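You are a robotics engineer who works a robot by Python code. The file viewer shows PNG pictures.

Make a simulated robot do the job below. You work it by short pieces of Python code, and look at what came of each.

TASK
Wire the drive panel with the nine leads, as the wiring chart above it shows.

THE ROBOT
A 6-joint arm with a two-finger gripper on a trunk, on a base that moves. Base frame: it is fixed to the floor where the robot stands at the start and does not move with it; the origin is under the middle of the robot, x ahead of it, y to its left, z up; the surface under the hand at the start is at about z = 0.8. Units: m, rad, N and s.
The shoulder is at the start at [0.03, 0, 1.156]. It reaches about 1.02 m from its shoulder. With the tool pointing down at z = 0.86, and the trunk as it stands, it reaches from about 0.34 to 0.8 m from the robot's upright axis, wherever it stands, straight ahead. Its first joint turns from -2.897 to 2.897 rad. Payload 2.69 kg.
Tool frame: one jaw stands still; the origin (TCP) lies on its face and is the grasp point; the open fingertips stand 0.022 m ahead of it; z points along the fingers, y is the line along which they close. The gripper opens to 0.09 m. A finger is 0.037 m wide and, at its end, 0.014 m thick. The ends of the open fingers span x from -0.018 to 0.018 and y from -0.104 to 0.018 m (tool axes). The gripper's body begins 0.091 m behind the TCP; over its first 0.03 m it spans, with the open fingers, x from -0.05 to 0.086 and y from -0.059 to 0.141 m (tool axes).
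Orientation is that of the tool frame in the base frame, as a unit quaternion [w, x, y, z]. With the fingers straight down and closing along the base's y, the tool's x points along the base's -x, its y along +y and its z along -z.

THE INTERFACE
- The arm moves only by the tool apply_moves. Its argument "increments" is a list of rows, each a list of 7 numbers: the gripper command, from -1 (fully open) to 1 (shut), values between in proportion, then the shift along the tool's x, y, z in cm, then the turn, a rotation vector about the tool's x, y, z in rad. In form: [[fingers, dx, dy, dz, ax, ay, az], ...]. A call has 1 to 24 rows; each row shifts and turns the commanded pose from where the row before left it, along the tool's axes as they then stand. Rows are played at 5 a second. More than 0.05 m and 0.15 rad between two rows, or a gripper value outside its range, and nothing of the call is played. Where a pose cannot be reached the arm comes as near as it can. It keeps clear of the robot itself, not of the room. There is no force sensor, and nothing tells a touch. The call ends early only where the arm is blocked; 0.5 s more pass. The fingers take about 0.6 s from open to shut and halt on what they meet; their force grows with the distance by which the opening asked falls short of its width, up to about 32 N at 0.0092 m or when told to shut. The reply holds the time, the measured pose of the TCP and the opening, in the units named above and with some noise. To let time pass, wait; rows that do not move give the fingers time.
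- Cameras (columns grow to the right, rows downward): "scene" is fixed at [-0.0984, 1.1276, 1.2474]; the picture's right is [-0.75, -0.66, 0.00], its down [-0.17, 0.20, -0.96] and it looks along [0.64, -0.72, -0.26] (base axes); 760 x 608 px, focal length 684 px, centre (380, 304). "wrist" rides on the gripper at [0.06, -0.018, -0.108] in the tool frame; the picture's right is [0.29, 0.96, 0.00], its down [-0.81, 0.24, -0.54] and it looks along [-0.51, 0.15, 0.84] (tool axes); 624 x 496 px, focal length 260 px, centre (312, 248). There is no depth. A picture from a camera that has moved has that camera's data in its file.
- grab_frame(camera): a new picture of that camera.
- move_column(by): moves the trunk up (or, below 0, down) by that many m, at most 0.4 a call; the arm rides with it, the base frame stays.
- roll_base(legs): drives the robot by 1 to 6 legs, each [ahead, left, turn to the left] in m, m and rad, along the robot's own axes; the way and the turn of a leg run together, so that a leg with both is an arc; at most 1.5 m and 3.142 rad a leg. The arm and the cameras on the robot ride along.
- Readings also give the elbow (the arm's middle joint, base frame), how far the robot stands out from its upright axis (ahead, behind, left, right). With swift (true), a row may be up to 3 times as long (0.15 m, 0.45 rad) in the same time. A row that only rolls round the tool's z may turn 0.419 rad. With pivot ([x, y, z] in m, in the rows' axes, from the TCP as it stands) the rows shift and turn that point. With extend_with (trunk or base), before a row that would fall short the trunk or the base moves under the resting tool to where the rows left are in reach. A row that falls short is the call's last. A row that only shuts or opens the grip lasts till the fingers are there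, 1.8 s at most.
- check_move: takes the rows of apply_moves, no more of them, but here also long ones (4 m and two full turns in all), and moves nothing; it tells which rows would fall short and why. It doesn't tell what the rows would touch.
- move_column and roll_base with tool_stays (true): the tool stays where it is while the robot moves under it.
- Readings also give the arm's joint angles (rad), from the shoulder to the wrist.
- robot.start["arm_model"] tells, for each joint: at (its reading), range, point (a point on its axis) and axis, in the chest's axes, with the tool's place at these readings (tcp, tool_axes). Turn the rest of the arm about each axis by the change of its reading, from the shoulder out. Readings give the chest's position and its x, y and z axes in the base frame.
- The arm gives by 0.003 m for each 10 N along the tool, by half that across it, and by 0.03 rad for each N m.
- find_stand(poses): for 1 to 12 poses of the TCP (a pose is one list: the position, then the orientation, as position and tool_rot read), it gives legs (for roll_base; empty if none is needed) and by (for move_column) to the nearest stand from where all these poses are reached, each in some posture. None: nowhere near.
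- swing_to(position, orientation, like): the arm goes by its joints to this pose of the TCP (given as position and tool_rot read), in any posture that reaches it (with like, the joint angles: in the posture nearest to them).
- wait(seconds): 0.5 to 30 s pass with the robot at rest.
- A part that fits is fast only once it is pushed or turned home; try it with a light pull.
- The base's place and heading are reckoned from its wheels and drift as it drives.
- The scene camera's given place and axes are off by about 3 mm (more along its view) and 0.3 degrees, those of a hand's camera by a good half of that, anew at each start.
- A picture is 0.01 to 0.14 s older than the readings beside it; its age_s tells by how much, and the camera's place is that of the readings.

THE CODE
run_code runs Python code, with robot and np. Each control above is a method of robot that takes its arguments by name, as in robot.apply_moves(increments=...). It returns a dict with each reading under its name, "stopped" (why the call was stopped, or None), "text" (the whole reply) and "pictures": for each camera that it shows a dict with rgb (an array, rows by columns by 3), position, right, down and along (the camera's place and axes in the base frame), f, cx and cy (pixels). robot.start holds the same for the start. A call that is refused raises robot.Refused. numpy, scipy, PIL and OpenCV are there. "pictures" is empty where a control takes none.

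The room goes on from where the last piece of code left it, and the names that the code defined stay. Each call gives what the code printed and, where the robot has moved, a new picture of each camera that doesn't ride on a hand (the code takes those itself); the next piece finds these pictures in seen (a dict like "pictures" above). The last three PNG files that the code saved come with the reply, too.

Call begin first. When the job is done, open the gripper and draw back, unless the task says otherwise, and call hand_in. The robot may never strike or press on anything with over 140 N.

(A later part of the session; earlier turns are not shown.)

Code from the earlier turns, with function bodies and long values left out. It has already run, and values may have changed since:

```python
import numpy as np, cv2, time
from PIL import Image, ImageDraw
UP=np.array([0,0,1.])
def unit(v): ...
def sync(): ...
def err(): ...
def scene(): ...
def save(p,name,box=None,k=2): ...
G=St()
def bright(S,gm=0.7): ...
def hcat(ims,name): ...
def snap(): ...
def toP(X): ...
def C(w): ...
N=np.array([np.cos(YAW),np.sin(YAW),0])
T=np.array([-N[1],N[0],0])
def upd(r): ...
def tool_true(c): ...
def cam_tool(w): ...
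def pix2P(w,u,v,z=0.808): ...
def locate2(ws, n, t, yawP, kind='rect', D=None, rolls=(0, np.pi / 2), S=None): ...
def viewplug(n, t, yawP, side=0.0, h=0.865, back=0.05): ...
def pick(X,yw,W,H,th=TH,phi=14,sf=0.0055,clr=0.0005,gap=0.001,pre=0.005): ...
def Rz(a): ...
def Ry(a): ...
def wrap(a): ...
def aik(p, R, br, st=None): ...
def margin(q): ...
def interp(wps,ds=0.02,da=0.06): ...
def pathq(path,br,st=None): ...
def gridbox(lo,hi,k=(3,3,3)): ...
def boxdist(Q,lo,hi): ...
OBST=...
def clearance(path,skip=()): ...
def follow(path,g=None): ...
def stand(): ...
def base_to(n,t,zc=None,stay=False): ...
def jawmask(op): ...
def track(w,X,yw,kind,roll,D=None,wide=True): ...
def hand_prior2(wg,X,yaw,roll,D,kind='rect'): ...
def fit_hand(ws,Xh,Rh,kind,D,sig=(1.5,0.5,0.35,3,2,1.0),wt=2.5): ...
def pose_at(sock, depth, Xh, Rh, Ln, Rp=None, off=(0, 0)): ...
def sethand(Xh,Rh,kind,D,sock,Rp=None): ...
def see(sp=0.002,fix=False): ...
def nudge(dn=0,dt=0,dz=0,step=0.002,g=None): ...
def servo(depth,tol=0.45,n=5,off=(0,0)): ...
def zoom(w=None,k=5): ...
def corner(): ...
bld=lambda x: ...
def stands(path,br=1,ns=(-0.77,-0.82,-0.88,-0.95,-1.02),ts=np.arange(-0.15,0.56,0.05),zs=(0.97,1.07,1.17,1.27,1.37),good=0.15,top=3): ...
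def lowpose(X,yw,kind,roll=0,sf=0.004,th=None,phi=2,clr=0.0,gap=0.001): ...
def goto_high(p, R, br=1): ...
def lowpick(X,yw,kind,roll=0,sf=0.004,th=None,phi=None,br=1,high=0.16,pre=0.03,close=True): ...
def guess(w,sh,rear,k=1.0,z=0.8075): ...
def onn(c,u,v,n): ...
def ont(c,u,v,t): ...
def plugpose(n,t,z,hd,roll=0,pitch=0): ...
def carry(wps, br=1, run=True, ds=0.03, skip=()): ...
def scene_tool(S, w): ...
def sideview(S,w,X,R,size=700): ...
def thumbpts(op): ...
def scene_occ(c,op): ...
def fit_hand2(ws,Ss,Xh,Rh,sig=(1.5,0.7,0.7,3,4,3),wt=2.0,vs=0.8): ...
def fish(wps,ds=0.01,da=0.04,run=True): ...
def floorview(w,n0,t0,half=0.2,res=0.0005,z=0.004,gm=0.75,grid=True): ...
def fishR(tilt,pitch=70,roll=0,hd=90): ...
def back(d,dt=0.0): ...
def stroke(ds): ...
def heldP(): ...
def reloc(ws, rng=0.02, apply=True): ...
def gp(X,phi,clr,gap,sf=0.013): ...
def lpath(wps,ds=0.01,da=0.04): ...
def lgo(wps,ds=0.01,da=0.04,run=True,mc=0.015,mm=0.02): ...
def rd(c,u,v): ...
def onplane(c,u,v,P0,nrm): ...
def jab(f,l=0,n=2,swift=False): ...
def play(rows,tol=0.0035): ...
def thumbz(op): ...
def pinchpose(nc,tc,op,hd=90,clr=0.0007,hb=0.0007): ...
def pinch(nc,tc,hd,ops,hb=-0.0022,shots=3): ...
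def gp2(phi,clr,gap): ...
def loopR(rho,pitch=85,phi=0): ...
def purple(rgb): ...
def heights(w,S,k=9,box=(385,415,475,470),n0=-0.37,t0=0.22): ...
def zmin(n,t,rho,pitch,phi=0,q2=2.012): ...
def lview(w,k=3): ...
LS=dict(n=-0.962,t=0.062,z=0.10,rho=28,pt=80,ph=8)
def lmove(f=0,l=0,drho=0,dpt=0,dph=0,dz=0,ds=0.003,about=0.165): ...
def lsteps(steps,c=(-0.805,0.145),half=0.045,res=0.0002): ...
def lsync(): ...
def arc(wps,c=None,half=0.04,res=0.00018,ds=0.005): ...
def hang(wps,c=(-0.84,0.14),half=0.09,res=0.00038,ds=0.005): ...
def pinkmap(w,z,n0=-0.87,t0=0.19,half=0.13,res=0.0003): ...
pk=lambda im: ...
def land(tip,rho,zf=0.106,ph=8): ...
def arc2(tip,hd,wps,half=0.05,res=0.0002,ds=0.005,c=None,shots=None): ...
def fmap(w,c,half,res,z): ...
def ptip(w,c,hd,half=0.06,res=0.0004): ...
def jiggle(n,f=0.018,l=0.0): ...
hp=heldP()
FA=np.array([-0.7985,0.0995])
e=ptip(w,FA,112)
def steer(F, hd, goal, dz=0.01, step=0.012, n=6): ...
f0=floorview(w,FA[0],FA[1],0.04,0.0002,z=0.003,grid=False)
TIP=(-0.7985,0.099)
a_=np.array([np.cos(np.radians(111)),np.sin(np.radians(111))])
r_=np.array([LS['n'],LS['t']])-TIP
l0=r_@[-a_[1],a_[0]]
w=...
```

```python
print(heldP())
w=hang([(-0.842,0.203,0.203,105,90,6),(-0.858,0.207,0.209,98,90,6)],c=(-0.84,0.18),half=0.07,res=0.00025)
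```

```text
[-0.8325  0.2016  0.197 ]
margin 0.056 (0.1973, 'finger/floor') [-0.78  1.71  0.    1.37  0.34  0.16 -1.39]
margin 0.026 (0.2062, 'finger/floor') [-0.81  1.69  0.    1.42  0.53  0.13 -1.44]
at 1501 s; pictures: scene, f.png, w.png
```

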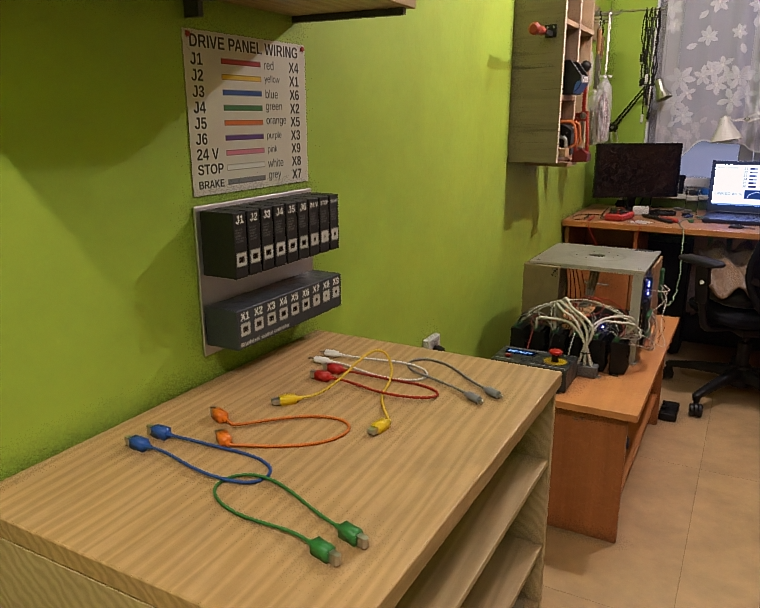

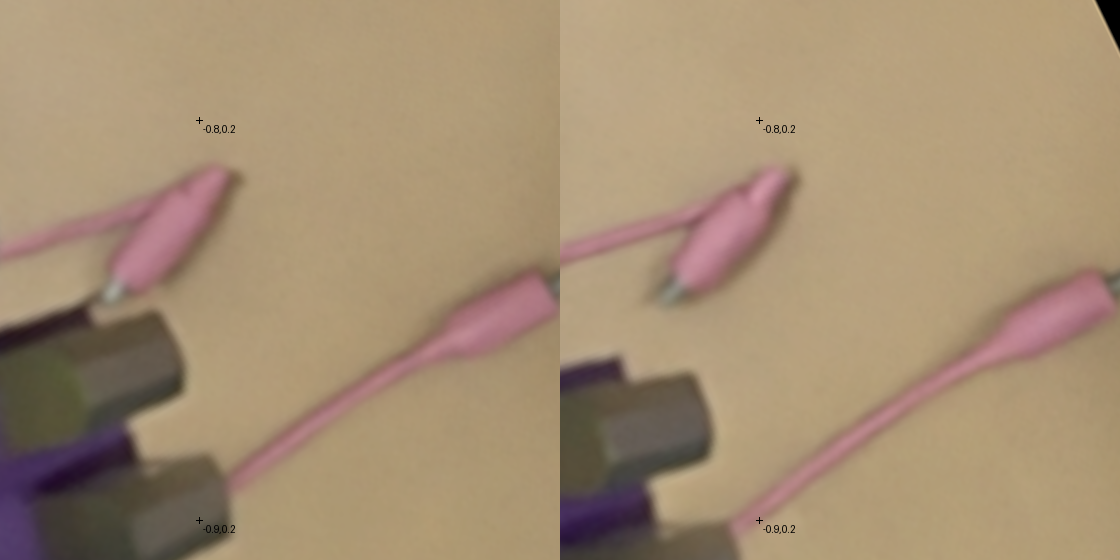

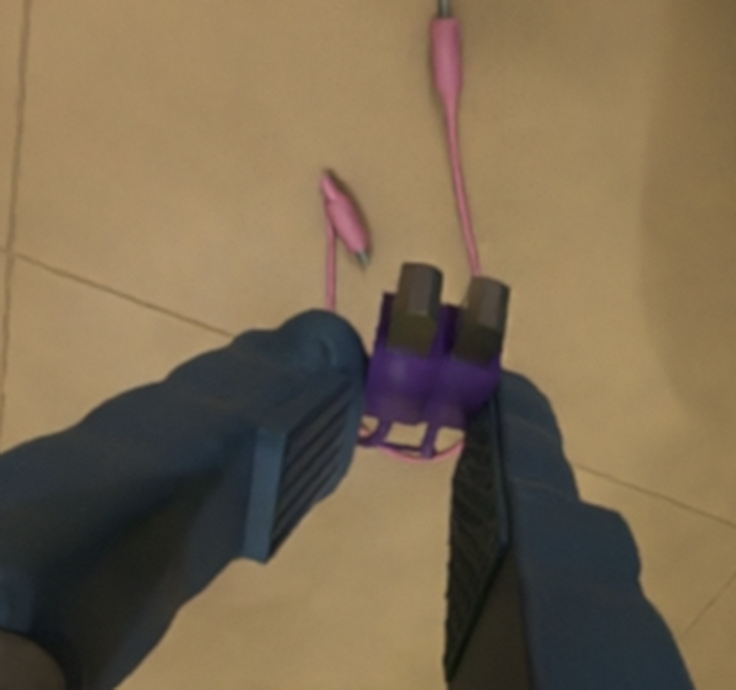

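```python
ws=[w]
lgo([(-0.82,0.11,0.215,110,78,8)],ds=0.015); w=snap(); ws.append(w)
lgo([(-0.775,0.09,0.21,120,78,8)],ds=0.015); w=snap(); ws.append(w)
hcat([floorview(w_,-0.825,0.2,0.04,0.00017,z=0.003,grid=False) for w_ in ws],'f.png'); save(w,'w.png',(150,150,400,400),3); print([toP(C(w_)['position']).round(3) for w_ in ws])
```

```text
margin 0.026 (0.2122, 'finger/floor') [-0.71  1.69  0.    1.44 -0.64  0.25 -0.6 ]
margin 0.154 (0.2093, 'finger/floor') [-0.62  1.71  0.    1.38 -0.77  0.28 -0.73]
[array([-0.831,  0.151,  0.345]), array([-0.787,  0.092,  0.361]), array([-0.739,  0.077,  0.353])]
at 1508 s; pictures: scene, f.png, w.png
```

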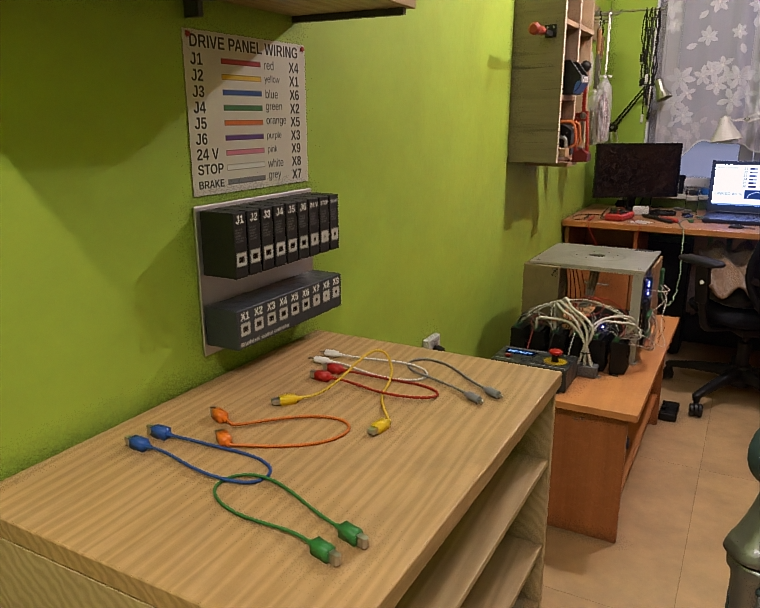

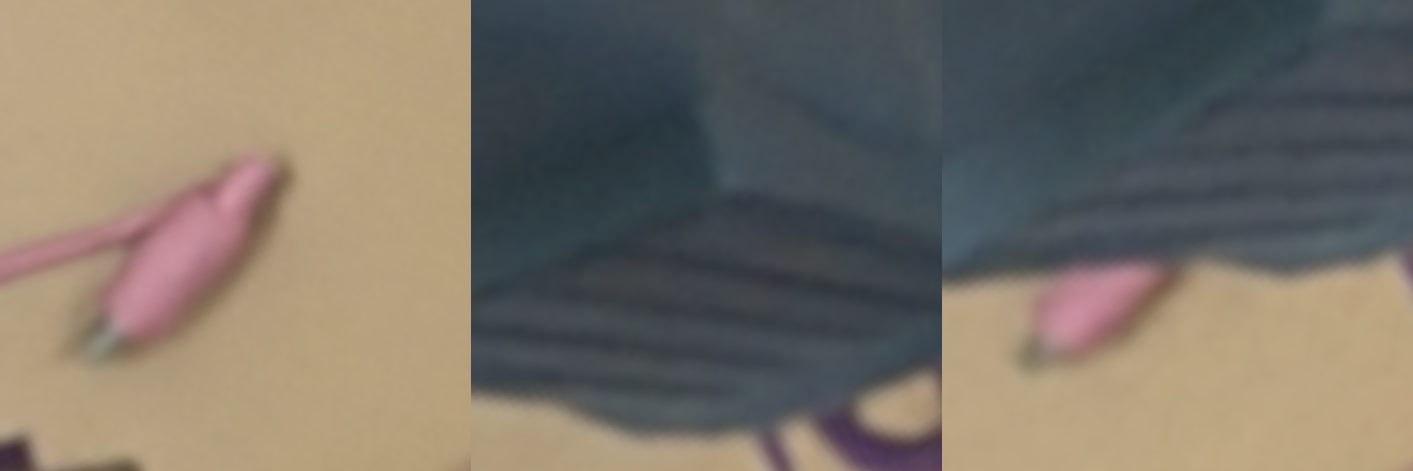

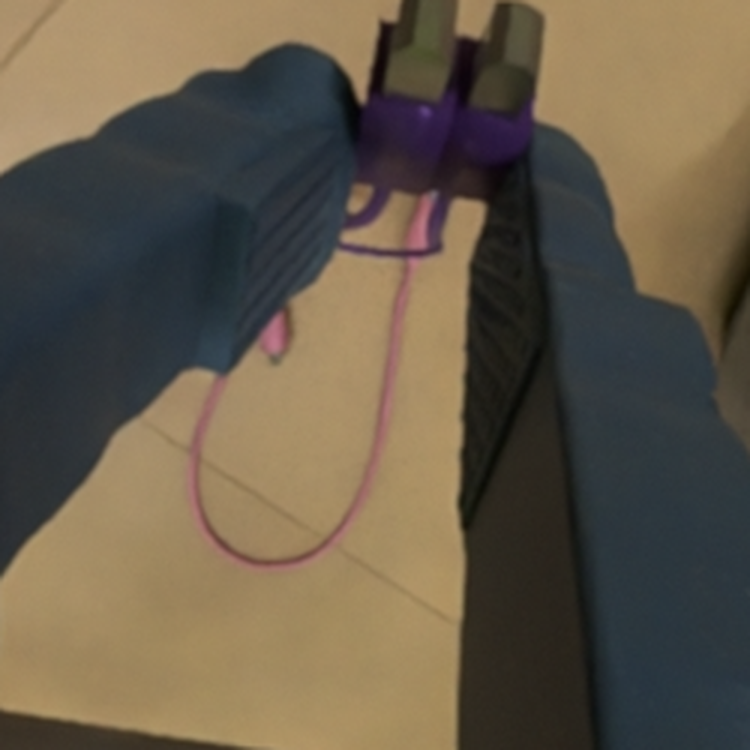

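```python
land((-0.789,0.163),108,ph=10); w=lmove(0.010,0,0,0,0,0.008)
FK=np.array([-0.8125,0.191]); w=steer(FK,116,-0.012,dz=0.008); floorview(w,FK[0],FK[1],0.05,0.00018,z=0.003).save('f.png'); save(w,'w.png',(150,170,350,400),3)
```

```text
margin 0.183 (0.2093, 'finger/floor') [-0.59  1.72  0.    1.3  -0.51  0.4  -0.83]
margin 0.058 (0.1154, 'finger/floor') [-0.39  2.    0.    0.92 -0.4   0.43 -1.14]
margin 0.058 (0.1154, 'finger/floor') [-0.41  1.98  0.    0.95 -0.39  0.42 -1.12]
tip [-47.4  14.7]
margin 0.076 (0.1114, 'finger/floor') [-0.42  1.98  0.    1.04 -0.32  0.35 -0.94]
tip [-32.   16.2]
margin 0.074 (0.1074, 'finger/floor') [-0.45  1.99  0.    1.08 -0.22  0.31 -0.85]
tip [-17.6  12. ]
margin 0.073 (0.1074, 'finger/floor') [-0.47  1.99  0.    1.09 -0.19  0.31 -0.84]
tip [-12.1  10.5]
at 1524 s; pictures: scene, f.png, w.png
```

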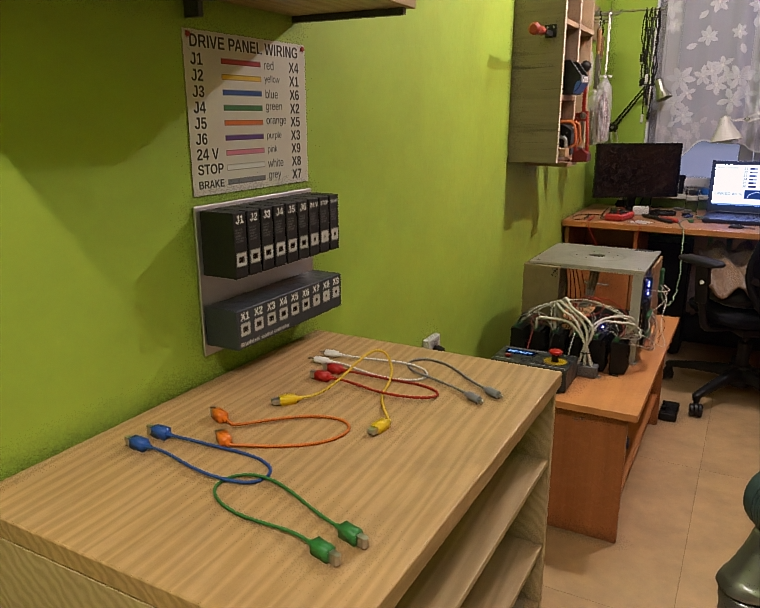

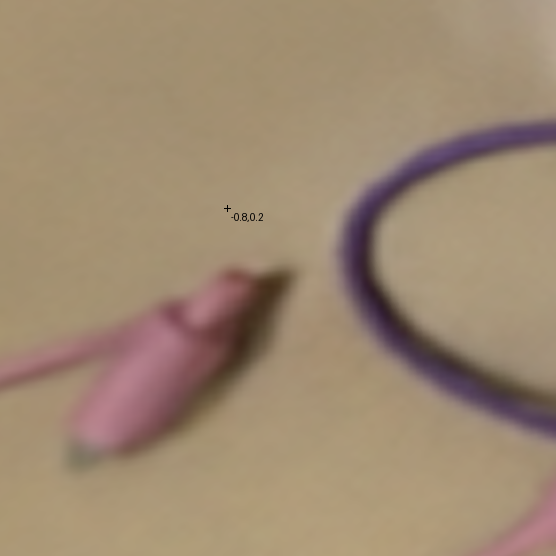

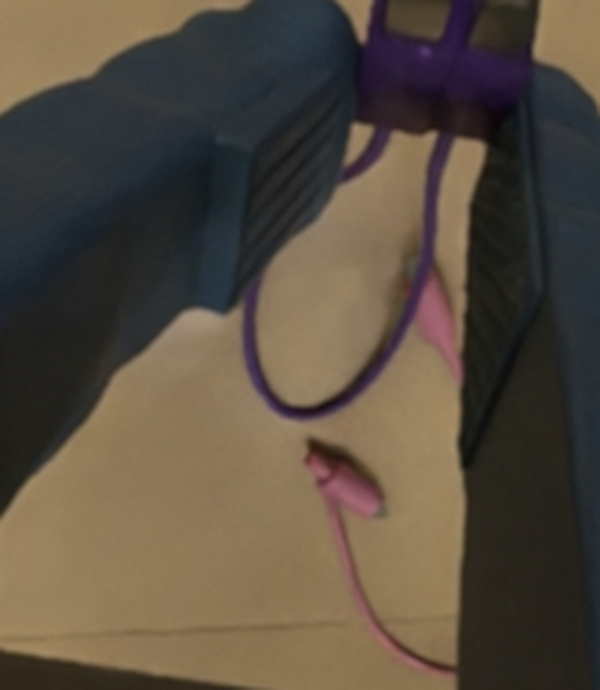

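```python
print(LS); w=lsteps([(0.016,-0.004,3,0,0,0.012),(0.010,-0.003,3,0,0,0.012),(0.010,-0.003,3,0,0,0.012)],c=(-0.815,0.195),half=0.04,res=0.00018)
```

```text
{'n': np.float64(-0.815021546075145), 't': np.float64(0.029543144118099218), 'z': 0.10700000000000001, 'rho': np.float64(84.21689921911297), 'pt': 80, 'ph': 10}
margin 0.074 (0.1074, 'finger/floor') [-0.49  1.97  0.    1.06 -0.19  0.35 -0.87]
margin 0.088 (0.1154, 'finger/floor') [-0.5   1.97  0.    1.03 -0.2   0.38 -0.91]
margin 0.091 (0.1194, 'finger/floor') [-0.52  1.97  0.    0.99 -0.2   0.42 -0.94]
at 1533 s; pictures: scene, f.png, w.png
```

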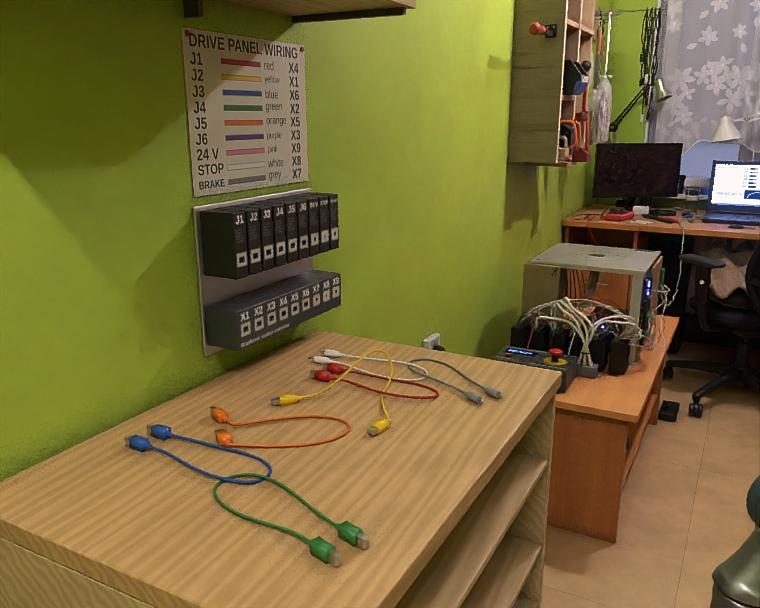

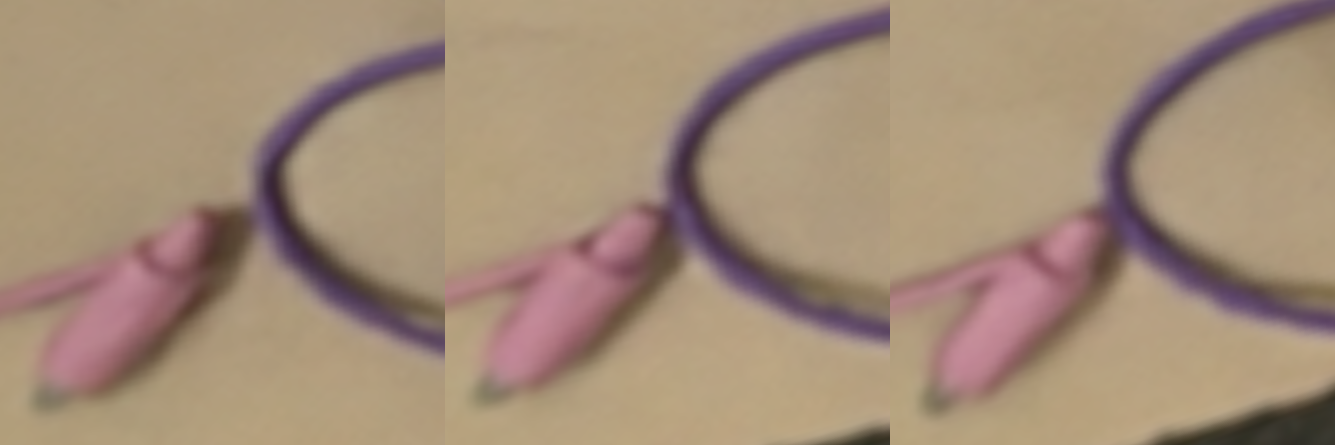

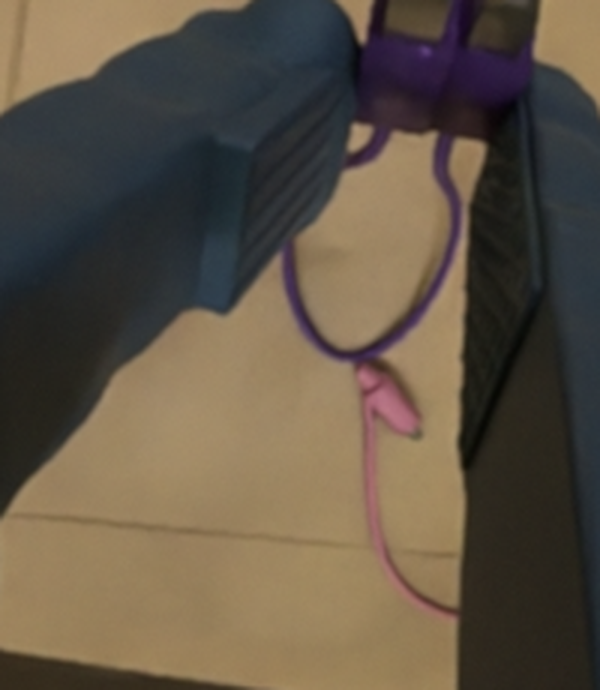

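```python
TIP=(-0.811,0.191); a_=np.array([np.cos(np.radians(118)),np.sin(np.radians(118))]); r_=np.array([LS['n'],LS['t']])-TIP; l0=r_@[-a_[1],a_[0]]; print(r_@a_,l0)
w=arc2(TIP,118,[(-0.108,l0*0.7,0.14,100,80),(-0.08,l0*0.4,0.163,107,76),(-0.04,0.004,0.176,112,70),(0.0,0.0,0.18,115,66),(0.04,0.0,0.174,117,72),(0.07,0.0,0.166,118,82)],shots=(0,1,5),c=(-0.82,0.205))
```

```text
-0.1277554046705566 0.02953525546942276
margin 0.092 (0.1234, 'finger/floor') [-0.59  1.9   0.    1.12 -0.41  0.31 -0.78]
margin 0.159 (0.1396, 'finger/floor') [-0.69  1.85  0.    1.15 -0.55  0.37 -0.67]
margin 0.200 (0.1611, 'finger/floor') [-0.82  1.86  0.    1.08 -0.59  0.51 -0.6 ]
margin 0.168 (0.172, 'finger/floor') [-0.93  1.89  0.    0.98 -0.56  0.64 -0.6 ]
margin 0.168 (0.1707, 'finger/floor') [-0.96  1.88  0.    0.98 -0.45  0.56 -0.7 ]
margin 0.183 (0.1663, 'finger/floor') [-0.93  1.86  0.    1.03 -0.21  0.41 -0.95]
at 1550 s; pictures: scene, f.png, w.png
```

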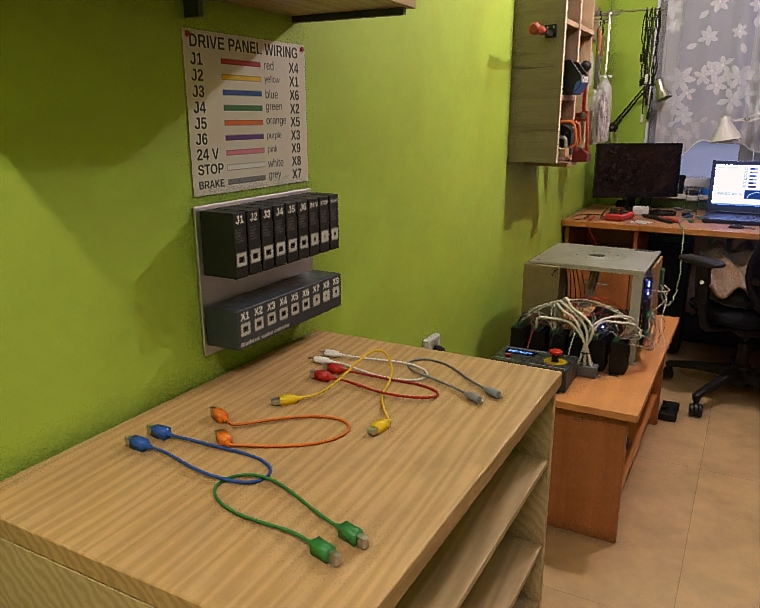

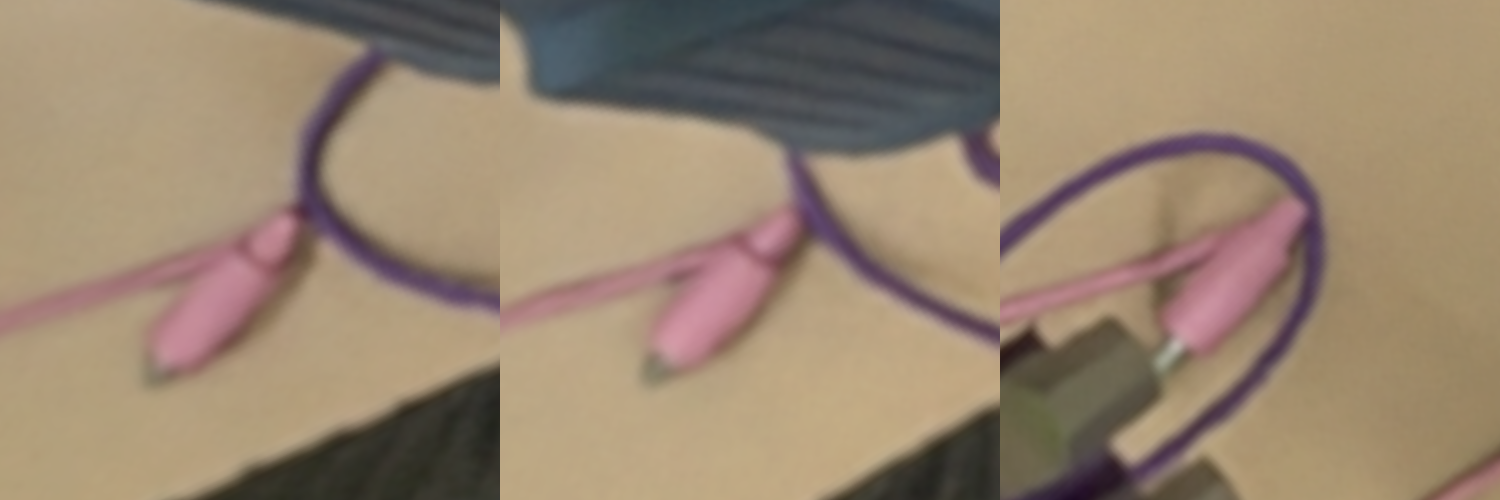

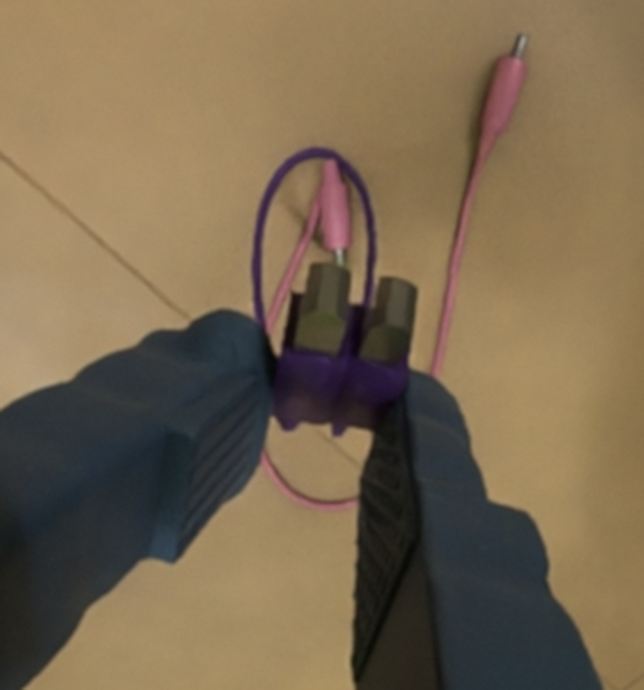

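```python
w=arc2(TIP,118,[(0.095,0.0,0.14,118,82),(0.115,0.0,0.125,118,82),(0.13,0.0,0.125,118,82)],c=(-0.82,0.21))
```

```text
margin 0.095 (0.1403, 'finger/floor') [-0.98  1.96  0.    0.84 -0.16  0.5  -0.95]
margin 0.014 (0.1253, 'finger/floor') [-1.01  2.05  0.    0.68 -0.13  0.58 -0.95]
Traceback (most recent call last):
  File "code182", line 1, in <module>
    w=arc2(TIP,118,[(0.095,0.0,0.14,118,82),(0.115,0.0,0.125,118,82),(0.13,0.0,0.125,118,82)],c=(-0.82,0.21))
  File "code168", line 5, in arc2
    r=np.array(tip)+a*f+lf*l; lgo([(r[0],r[1],z,rho,pt,6)],ds=ds,da=0.03)
                              ~~~^^^^^^^^^^^^^^^^^^^^^^^^^^^^^^^^^^^^^^^^
  File "code113", line 9, in lgo
    if m<mm or cl[0]<mc: raise RuntimeError('path not safe')
                         ^^^^^^^^^^^^^^^^^^^^^^^^^^^^^^^^^^^
RuntimeError: path not safe
at 1554 s; pictures: scene
```

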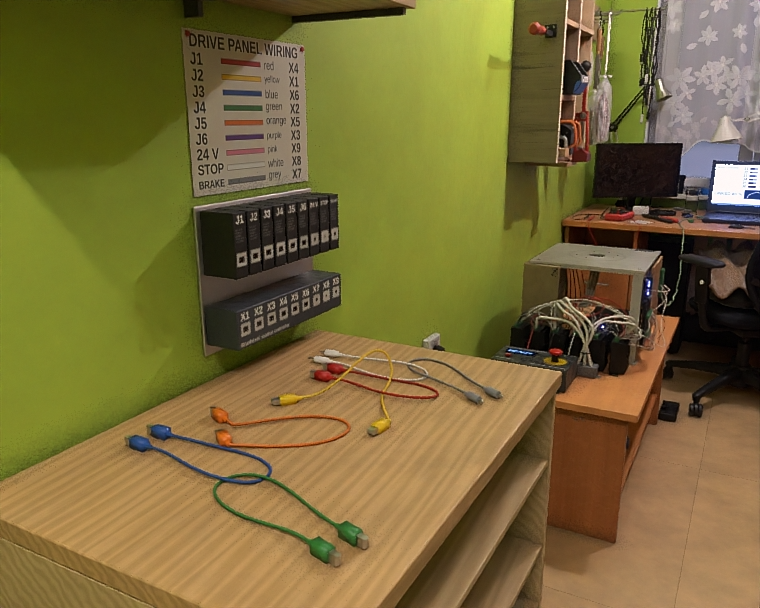

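```python
w=snap(); f0=floorview(w,-0.82,0.21,0.05,0.0002,z=0.005,grid=False); f0.save('s.png')
base_to(-1.27,0.10,stay=True); print(stand(),heldP(),err())
w=arc2(TIP,118,[(0.115,0.0,0.125,118,80),(0.135,0.0,0.12,118,80),(0.15,0.0,0.125,118,80)],c=(-0.82,0.21))
```

```text
[-1.2687  0.1014  0.9334] [-0.8556  0.2749  0.14  ] meas-cmd mm [-0.6 -1.3  0.3] mrad [-8.2 -2.9 -5.9]
margin 0.120 (0.1246, 'finger/floor') [-0.6   1.94  0.    1.11 -0.67  0.27 -0.83]
margin 0.106 (0.1196, 'finger/floor') [-0.64  1.95  0.    1.08 -0.6   0.28 -0.85]
margin 0.106 (0.1196, 'finger/floor') [-0.68  1.94  0.    1.09 -0.58  0.28 -0.84]
at 1568 s; pictures: scene, s.png, f.png, w.png
```

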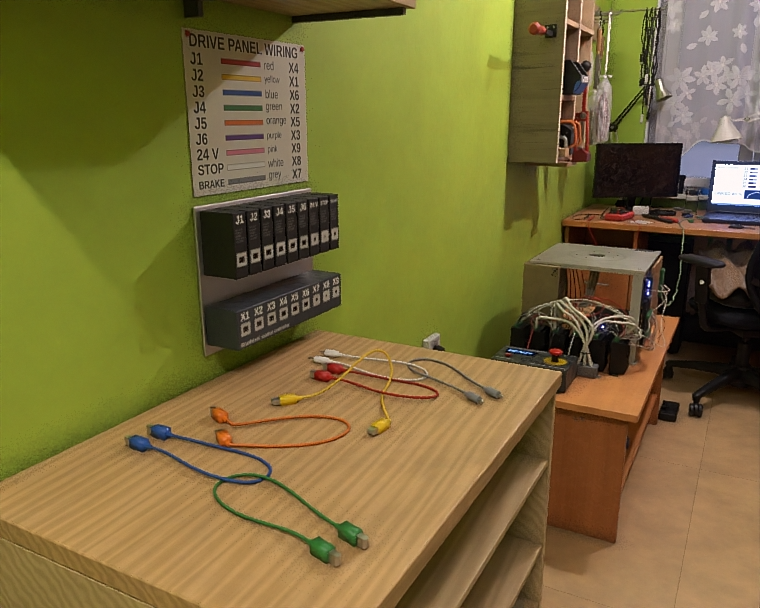

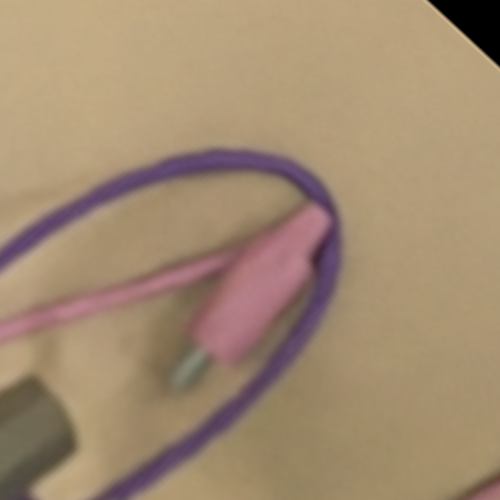

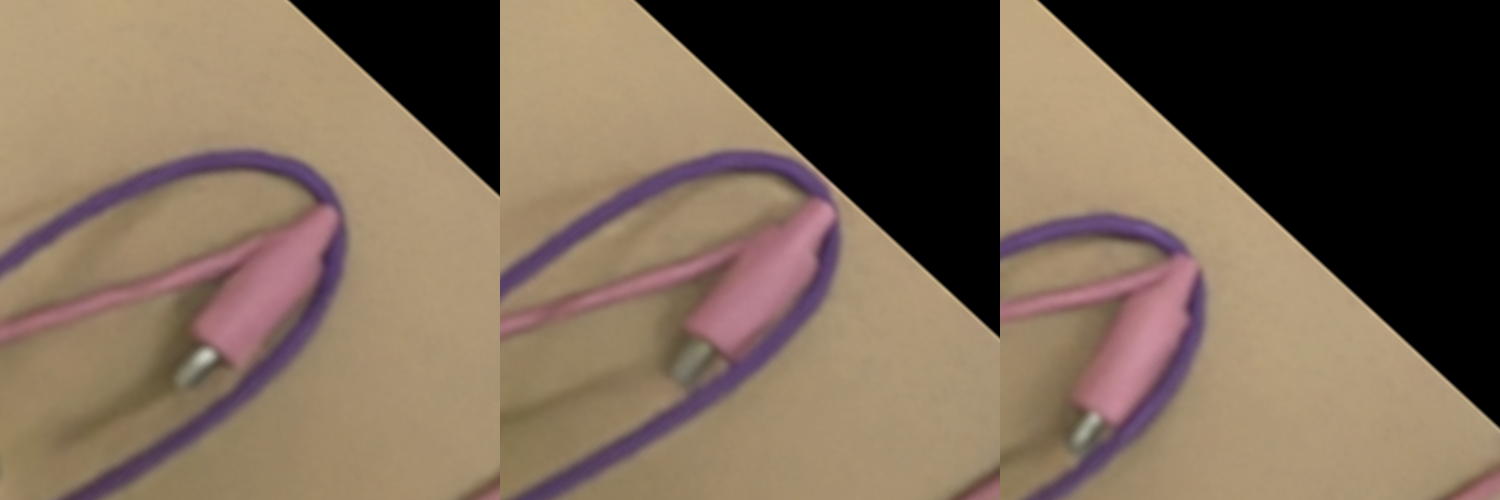

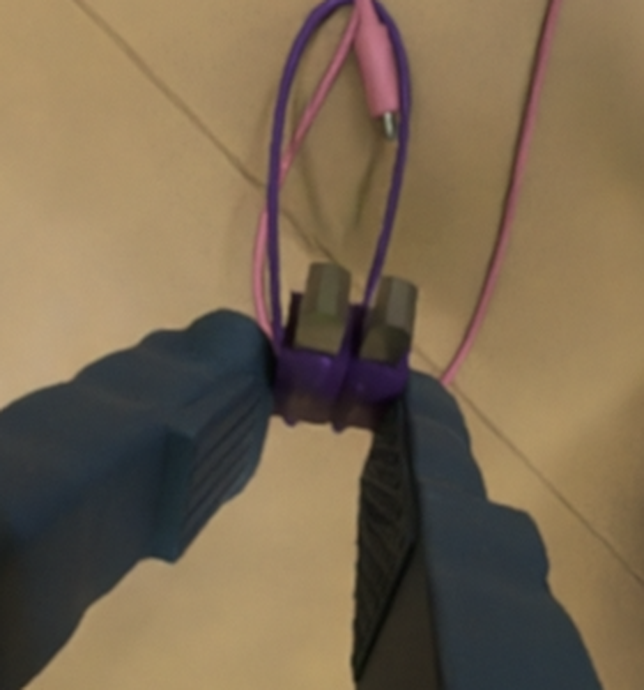

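```python
def swift(ds):
    R=G.cR; rows=[[G.g]+[float(v) for v in R.T@(N*dn+T*dt+UP*dz)*100]+[0,0,0] for dn,dt,dz in ds]
    r=upd(robot.apply_moves(increments=rows,swift=True))
    if r['stopped']: print(r['text'])
    G.cp=G.cp+sum(N*dn+T*dt+UP*dz for dn,dt,dz in ds)
    if np.linalg.norm(G.p-G.cp)>0.005: print(err()); sync()
hp=heldP(); a_=np.array([np.cos(np.radians(110)),np.sin(np.radians(110))]); r=hp[:2]-a_*0.035
lgo([(r[0],r[1],0.118,114,80,6)],ds=0.005); e=r+a_*0.14; print(zmin(e[0],e[1],114,80,6))
swift([(a_[0]*0.14,a_[1]*0.14,0.004)]); upd(robot.wait(seconds=0.5)); w=snap(); save(w,'w.png',k=1.2)
hp=heldP(); lgo([(hp[0],hp[1],hp[2],114,68,6)],run=False); floorview(w,-0.87,0.3,0.12,0.0003).save('f.png')
```

```text
margin 0.103 (0.1176, 'finger/floor') [-0.6   1.96  0.    1.08 -0.6   0.28 -0.82]
(0.118, array([-0.88,  2.01,  0.  ,  0.86, -0.26,  0.45, -0.89]))
margin -0.046 (0.1173, 'finger/floor') [-0.97  2.11  0.    0.63 -0.42  0.74 -0.7 ]
at 1575 s; pictures: scene, w.png, f.png
```

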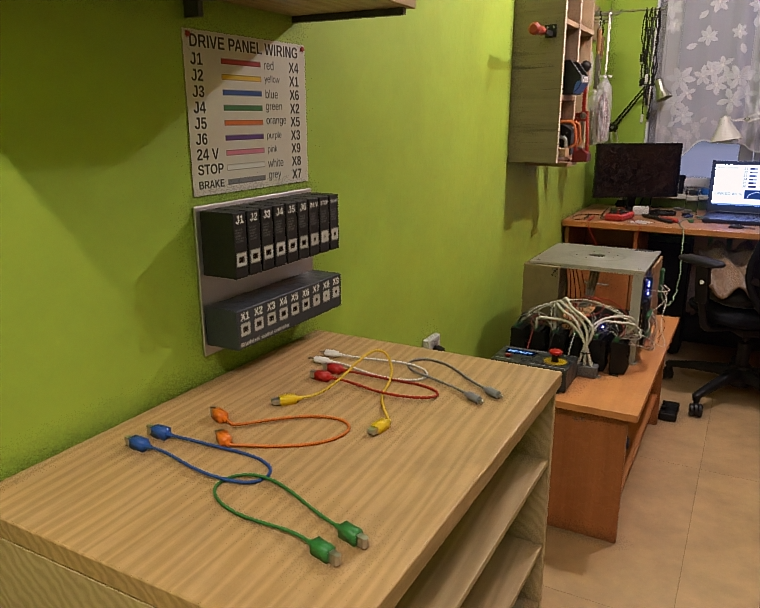

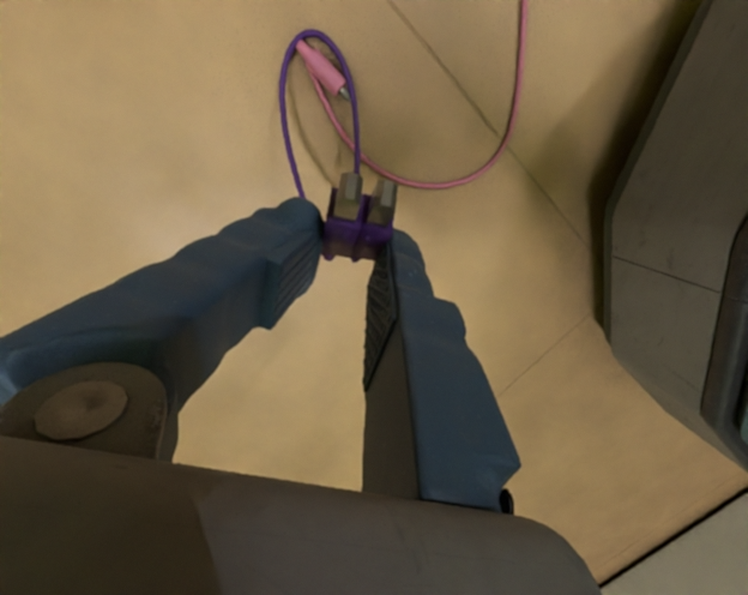

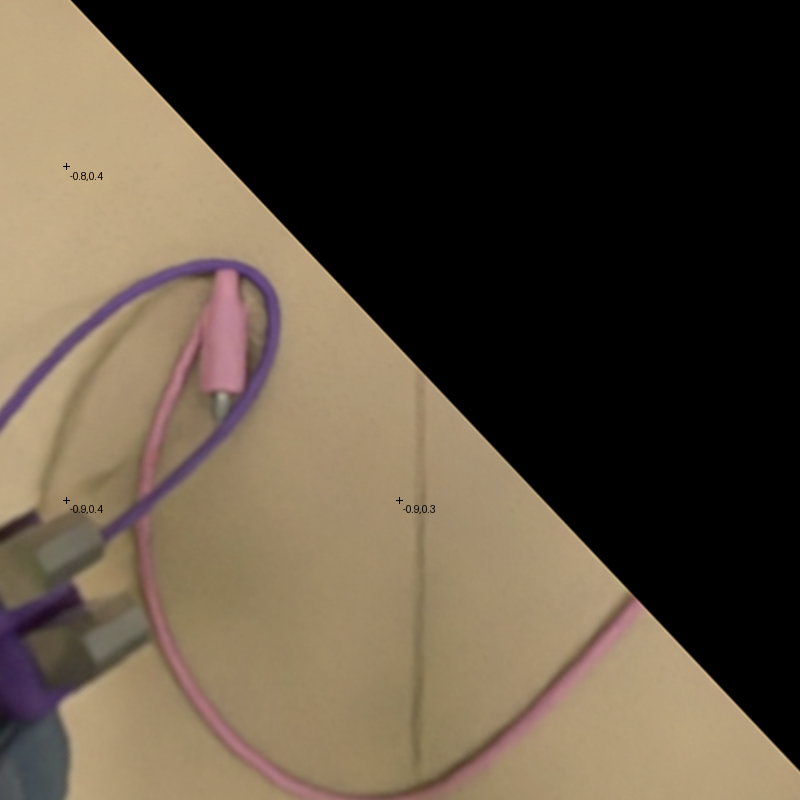

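```python
import inspect, os
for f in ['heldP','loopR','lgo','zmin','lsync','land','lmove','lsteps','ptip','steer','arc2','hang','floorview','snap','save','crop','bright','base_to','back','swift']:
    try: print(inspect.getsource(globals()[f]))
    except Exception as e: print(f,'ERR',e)
print(LS)
print(os.getcwd()); print(sorted(os.listdir('.'))[:400])
```

```text
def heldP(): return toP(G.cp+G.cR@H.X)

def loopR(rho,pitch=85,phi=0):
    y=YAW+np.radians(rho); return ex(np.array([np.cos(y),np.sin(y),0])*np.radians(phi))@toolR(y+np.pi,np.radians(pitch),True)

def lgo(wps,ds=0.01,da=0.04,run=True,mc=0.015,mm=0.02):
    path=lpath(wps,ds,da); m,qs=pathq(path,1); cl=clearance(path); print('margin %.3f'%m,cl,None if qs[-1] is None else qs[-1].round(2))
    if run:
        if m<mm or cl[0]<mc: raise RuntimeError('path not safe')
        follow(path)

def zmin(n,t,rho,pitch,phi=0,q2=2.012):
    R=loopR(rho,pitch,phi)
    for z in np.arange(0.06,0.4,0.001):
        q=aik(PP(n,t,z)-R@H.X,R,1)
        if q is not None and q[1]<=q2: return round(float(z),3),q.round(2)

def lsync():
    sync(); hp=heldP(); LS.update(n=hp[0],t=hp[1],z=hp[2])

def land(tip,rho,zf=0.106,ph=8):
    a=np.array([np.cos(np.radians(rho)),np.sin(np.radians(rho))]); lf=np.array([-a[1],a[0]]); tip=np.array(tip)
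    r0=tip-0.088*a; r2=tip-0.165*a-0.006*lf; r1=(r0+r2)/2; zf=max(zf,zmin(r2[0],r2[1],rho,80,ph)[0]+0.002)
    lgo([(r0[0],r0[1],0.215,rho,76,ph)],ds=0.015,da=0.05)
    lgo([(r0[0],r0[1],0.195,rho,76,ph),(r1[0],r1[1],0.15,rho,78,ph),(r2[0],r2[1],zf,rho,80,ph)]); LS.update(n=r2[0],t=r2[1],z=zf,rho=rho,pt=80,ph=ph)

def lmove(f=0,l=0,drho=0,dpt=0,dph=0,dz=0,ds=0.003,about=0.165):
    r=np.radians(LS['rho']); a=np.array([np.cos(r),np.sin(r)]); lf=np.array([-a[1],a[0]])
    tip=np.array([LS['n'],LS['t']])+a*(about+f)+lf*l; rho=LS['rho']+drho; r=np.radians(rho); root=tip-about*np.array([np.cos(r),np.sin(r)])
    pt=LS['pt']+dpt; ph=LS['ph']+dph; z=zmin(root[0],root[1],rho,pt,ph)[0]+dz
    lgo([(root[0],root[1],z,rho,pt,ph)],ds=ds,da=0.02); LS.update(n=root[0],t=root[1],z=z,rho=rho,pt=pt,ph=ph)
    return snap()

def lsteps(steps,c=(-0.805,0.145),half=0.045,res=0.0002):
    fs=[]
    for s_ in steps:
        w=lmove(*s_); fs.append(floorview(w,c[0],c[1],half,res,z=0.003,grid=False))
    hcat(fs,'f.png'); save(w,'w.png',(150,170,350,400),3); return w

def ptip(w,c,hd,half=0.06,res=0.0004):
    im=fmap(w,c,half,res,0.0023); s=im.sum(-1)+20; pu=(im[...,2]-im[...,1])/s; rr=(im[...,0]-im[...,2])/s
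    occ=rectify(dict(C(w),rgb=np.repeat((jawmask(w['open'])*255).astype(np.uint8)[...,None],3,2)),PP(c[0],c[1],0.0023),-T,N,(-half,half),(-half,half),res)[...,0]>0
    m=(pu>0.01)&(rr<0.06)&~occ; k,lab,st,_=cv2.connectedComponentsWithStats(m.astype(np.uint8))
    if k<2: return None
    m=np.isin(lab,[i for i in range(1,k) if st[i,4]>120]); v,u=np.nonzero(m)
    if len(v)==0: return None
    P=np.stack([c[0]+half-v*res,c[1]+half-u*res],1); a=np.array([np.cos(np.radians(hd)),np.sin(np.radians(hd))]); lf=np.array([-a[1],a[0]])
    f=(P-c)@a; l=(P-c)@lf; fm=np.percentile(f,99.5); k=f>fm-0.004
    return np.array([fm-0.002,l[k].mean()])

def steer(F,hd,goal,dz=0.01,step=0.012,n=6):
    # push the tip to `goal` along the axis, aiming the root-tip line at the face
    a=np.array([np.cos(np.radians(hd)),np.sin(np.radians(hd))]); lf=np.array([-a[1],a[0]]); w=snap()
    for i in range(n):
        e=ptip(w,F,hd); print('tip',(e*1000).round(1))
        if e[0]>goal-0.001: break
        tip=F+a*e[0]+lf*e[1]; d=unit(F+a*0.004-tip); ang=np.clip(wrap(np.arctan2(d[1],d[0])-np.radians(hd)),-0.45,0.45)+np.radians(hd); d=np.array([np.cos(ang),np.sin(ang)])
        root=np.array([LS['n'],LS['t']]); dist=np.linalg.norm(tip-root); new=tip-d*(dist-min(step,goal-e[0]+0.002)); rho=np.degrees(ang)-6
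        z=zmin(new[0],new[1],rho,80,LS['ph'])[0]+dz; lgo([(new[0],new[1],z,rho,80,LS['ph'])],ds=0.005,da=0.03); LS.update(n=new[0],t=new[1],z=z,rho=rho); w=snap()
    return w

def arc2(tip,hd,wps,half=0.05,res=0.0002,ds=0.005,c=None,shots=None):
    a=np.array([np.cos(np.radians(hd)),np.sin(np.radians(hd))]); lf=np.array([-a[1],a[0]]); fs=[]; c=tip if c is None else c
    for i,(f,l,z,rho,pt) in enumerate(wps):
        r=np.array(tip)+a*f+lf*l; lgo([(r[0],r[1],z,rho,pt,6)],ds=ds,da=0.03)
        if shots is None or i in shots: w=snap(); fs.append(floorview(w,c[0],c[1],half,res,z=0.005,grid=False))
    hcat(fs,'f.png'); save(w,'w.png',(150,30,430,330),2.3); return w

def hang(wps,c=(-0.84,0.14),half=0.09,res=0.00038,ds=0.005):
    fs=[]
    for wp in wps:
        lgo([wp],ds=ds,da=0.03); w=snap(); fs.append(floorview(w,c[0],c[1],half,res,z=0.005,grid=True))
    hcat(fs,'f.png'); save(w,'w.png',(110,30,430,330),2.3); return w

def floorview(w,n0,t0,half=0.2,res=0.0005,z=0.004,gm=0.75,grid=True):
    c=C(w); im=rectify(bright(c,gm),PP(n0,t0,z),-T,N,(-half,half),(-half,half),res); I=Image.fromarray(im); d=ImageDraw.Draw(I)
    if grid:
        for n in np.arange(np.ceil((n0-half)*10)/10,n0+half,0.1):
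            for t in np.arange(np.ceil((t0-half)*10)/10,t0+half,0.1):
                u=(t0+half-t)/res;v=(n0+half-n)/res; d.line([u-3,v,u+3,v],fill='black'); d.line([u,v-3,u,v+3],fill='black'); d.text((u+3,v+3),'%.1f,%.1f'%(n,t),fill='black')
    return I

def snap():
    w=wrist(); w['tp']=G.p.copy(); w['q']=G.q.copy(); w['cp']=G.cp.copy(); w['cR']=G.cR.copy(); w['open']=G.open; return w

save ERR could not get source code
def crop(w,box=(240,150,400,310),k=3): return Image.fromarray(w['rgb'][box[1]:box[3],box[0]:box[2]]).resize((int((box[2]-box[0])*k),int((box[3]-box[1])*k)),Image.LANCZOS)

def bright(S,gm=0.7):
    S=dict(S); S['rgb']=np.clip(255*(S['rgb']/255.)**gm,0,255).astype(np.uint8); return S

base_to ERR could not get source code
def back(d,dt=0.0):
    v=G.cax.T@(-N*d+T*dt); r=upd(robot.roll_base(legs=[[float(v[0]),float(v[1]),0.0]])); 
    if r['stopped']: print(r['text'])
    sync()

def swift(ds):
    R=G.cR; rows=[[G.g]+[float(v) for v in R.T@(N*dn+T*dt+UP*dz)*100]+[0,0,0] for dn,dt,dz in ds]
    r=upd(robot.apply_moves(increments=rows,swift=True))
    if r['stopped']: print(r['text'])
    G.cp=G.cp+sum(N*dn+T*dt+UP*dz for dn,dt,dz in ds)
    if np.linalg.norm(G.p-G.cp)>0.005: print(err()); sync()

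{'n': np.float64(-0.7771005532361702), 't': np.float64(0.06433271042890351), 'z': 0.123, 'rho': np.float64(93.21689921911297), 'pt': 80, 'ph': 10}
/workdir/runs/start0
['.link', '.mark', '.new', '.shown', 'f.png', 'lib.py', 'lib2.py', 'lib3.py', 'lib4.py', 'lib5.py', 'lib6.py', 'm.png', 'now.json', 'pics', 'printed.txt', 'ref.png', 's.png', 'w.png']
at 1575 s; pictures: none, as the robot has not moved
```

```python
w=snap(); print(heldP(), G.q.round(2), G.chest, toP(G.chest))
floorview(w,-0.90,0.26,0.2,0.0005).save('f.png'); Image.fromarray(bright(w)['rgb']).resize((1248,992),Image.LANCZOS).save('w.png')
s=scene(); Image.fromarray(s['rgb']).save('s.png')
print(sorted(os.listdir('pics'))[-10:], len(os.listdir('pics')))
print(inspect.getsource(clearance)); print(OBST)
```

```text
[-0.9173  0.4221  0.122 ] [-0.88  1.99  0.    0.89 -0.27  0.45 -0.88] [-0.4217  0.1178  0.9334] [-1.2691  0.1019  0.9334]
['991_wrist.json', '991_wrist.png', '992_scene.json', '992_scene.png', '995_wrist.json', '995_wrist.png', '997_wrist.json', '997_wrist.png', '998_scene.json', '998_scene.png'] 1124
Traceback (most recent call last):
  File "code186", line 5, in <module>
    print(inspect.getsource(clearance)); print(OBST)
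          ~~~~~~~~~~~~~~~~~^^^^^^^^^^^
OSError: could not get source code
at 1578 s; pictures: f.png, w.png, s.png
```

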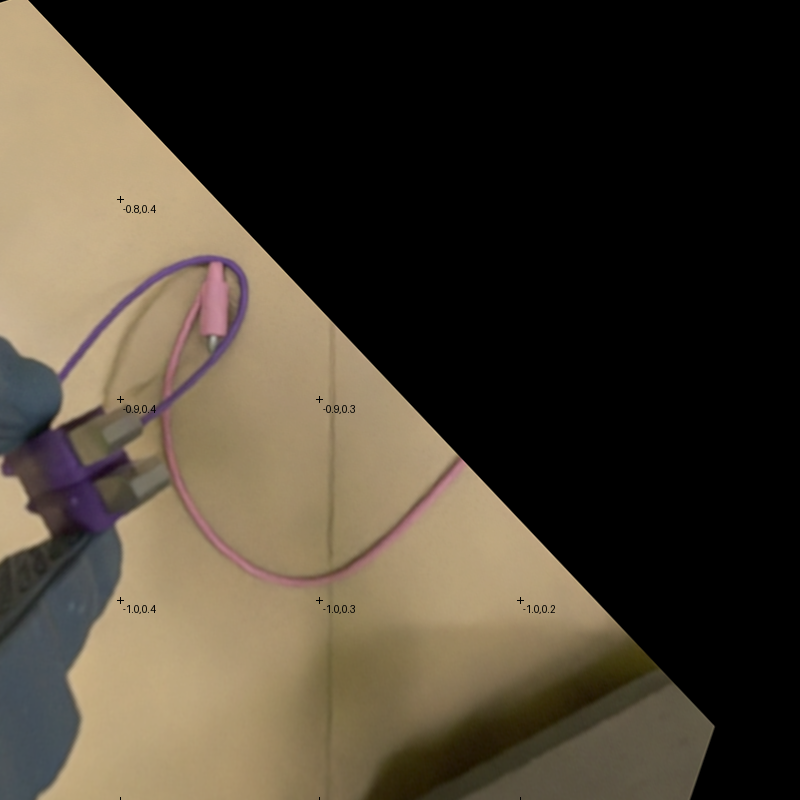

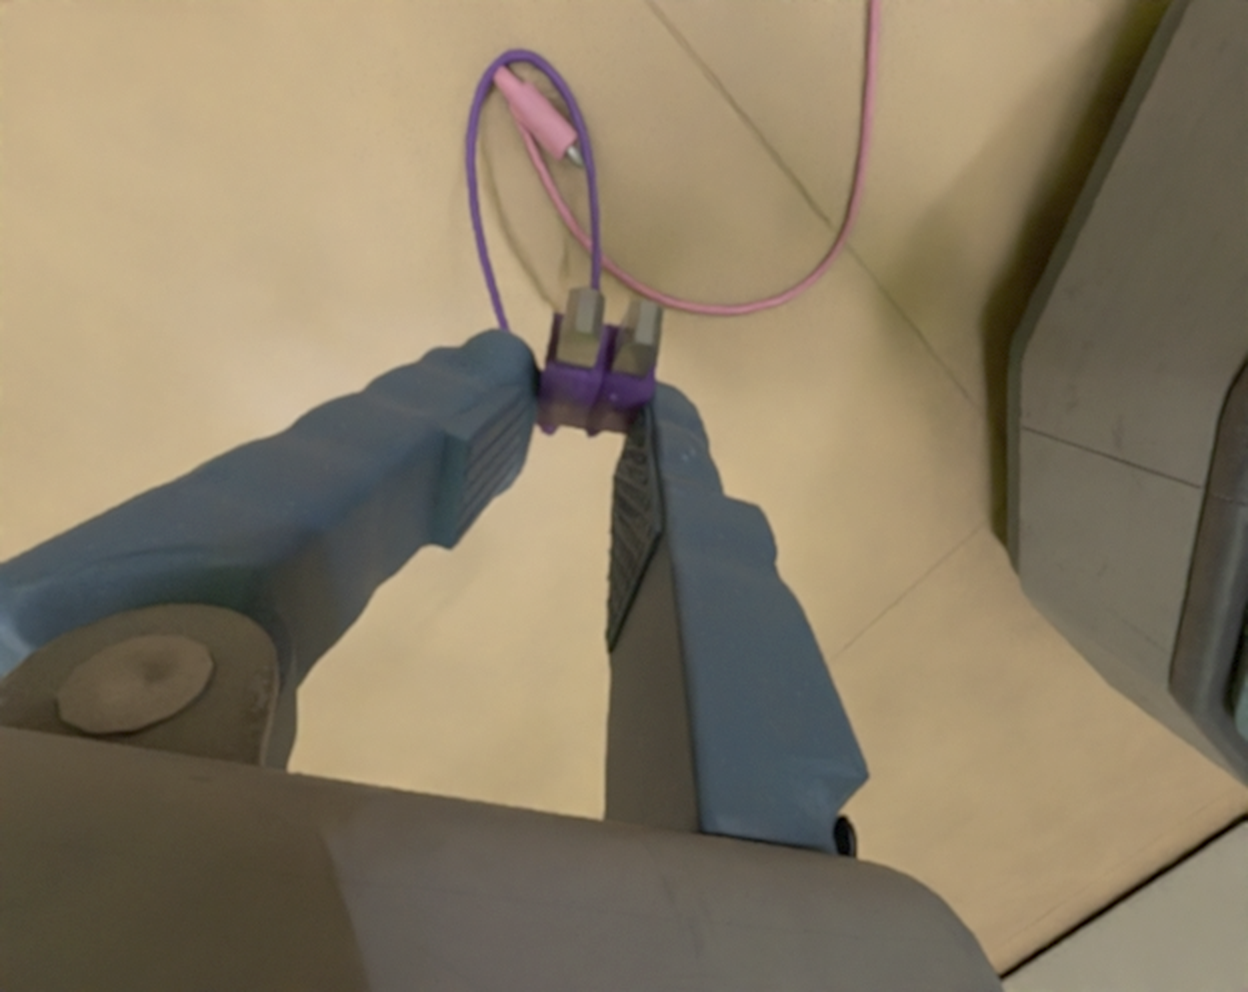

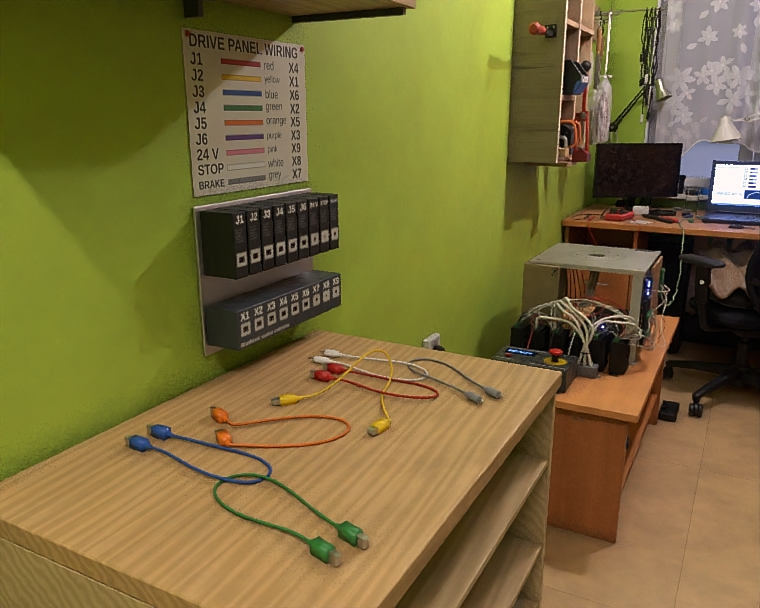

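```python
lgo([(-0.89,0.40,0.16,114,80,6),(-0.86,0.375,0.21,112,78,6),(-0.85,0.36,0.25,108,76,6)])
w=snap(); a=floorview(w,-0.88,0.26,0.2,0.0005)
lgo([(-0.86,0.26,0.26,95,76,6)]); w2=snap(); b=floorview(w2,-0.88,0.26,0.2,0.0005)
hcat([a,b],'f.png'); Image.fromarray(bright(w2)['rgb']).resize((1248,992),Image.LANCZOS).save('w.png')
```

```text
margin 0.066 (0.1216, 'finger/floor') [-0.72  1.64  0.    1.33 -0.49  0.4  -0.72]
margin 0.176 (0.2481, 'finger/floor') [-0.54  1.59  0.    1.54 -0.7   0.28 -0.45]
at 1588 s; pictures: scene, f.png, w.png
```

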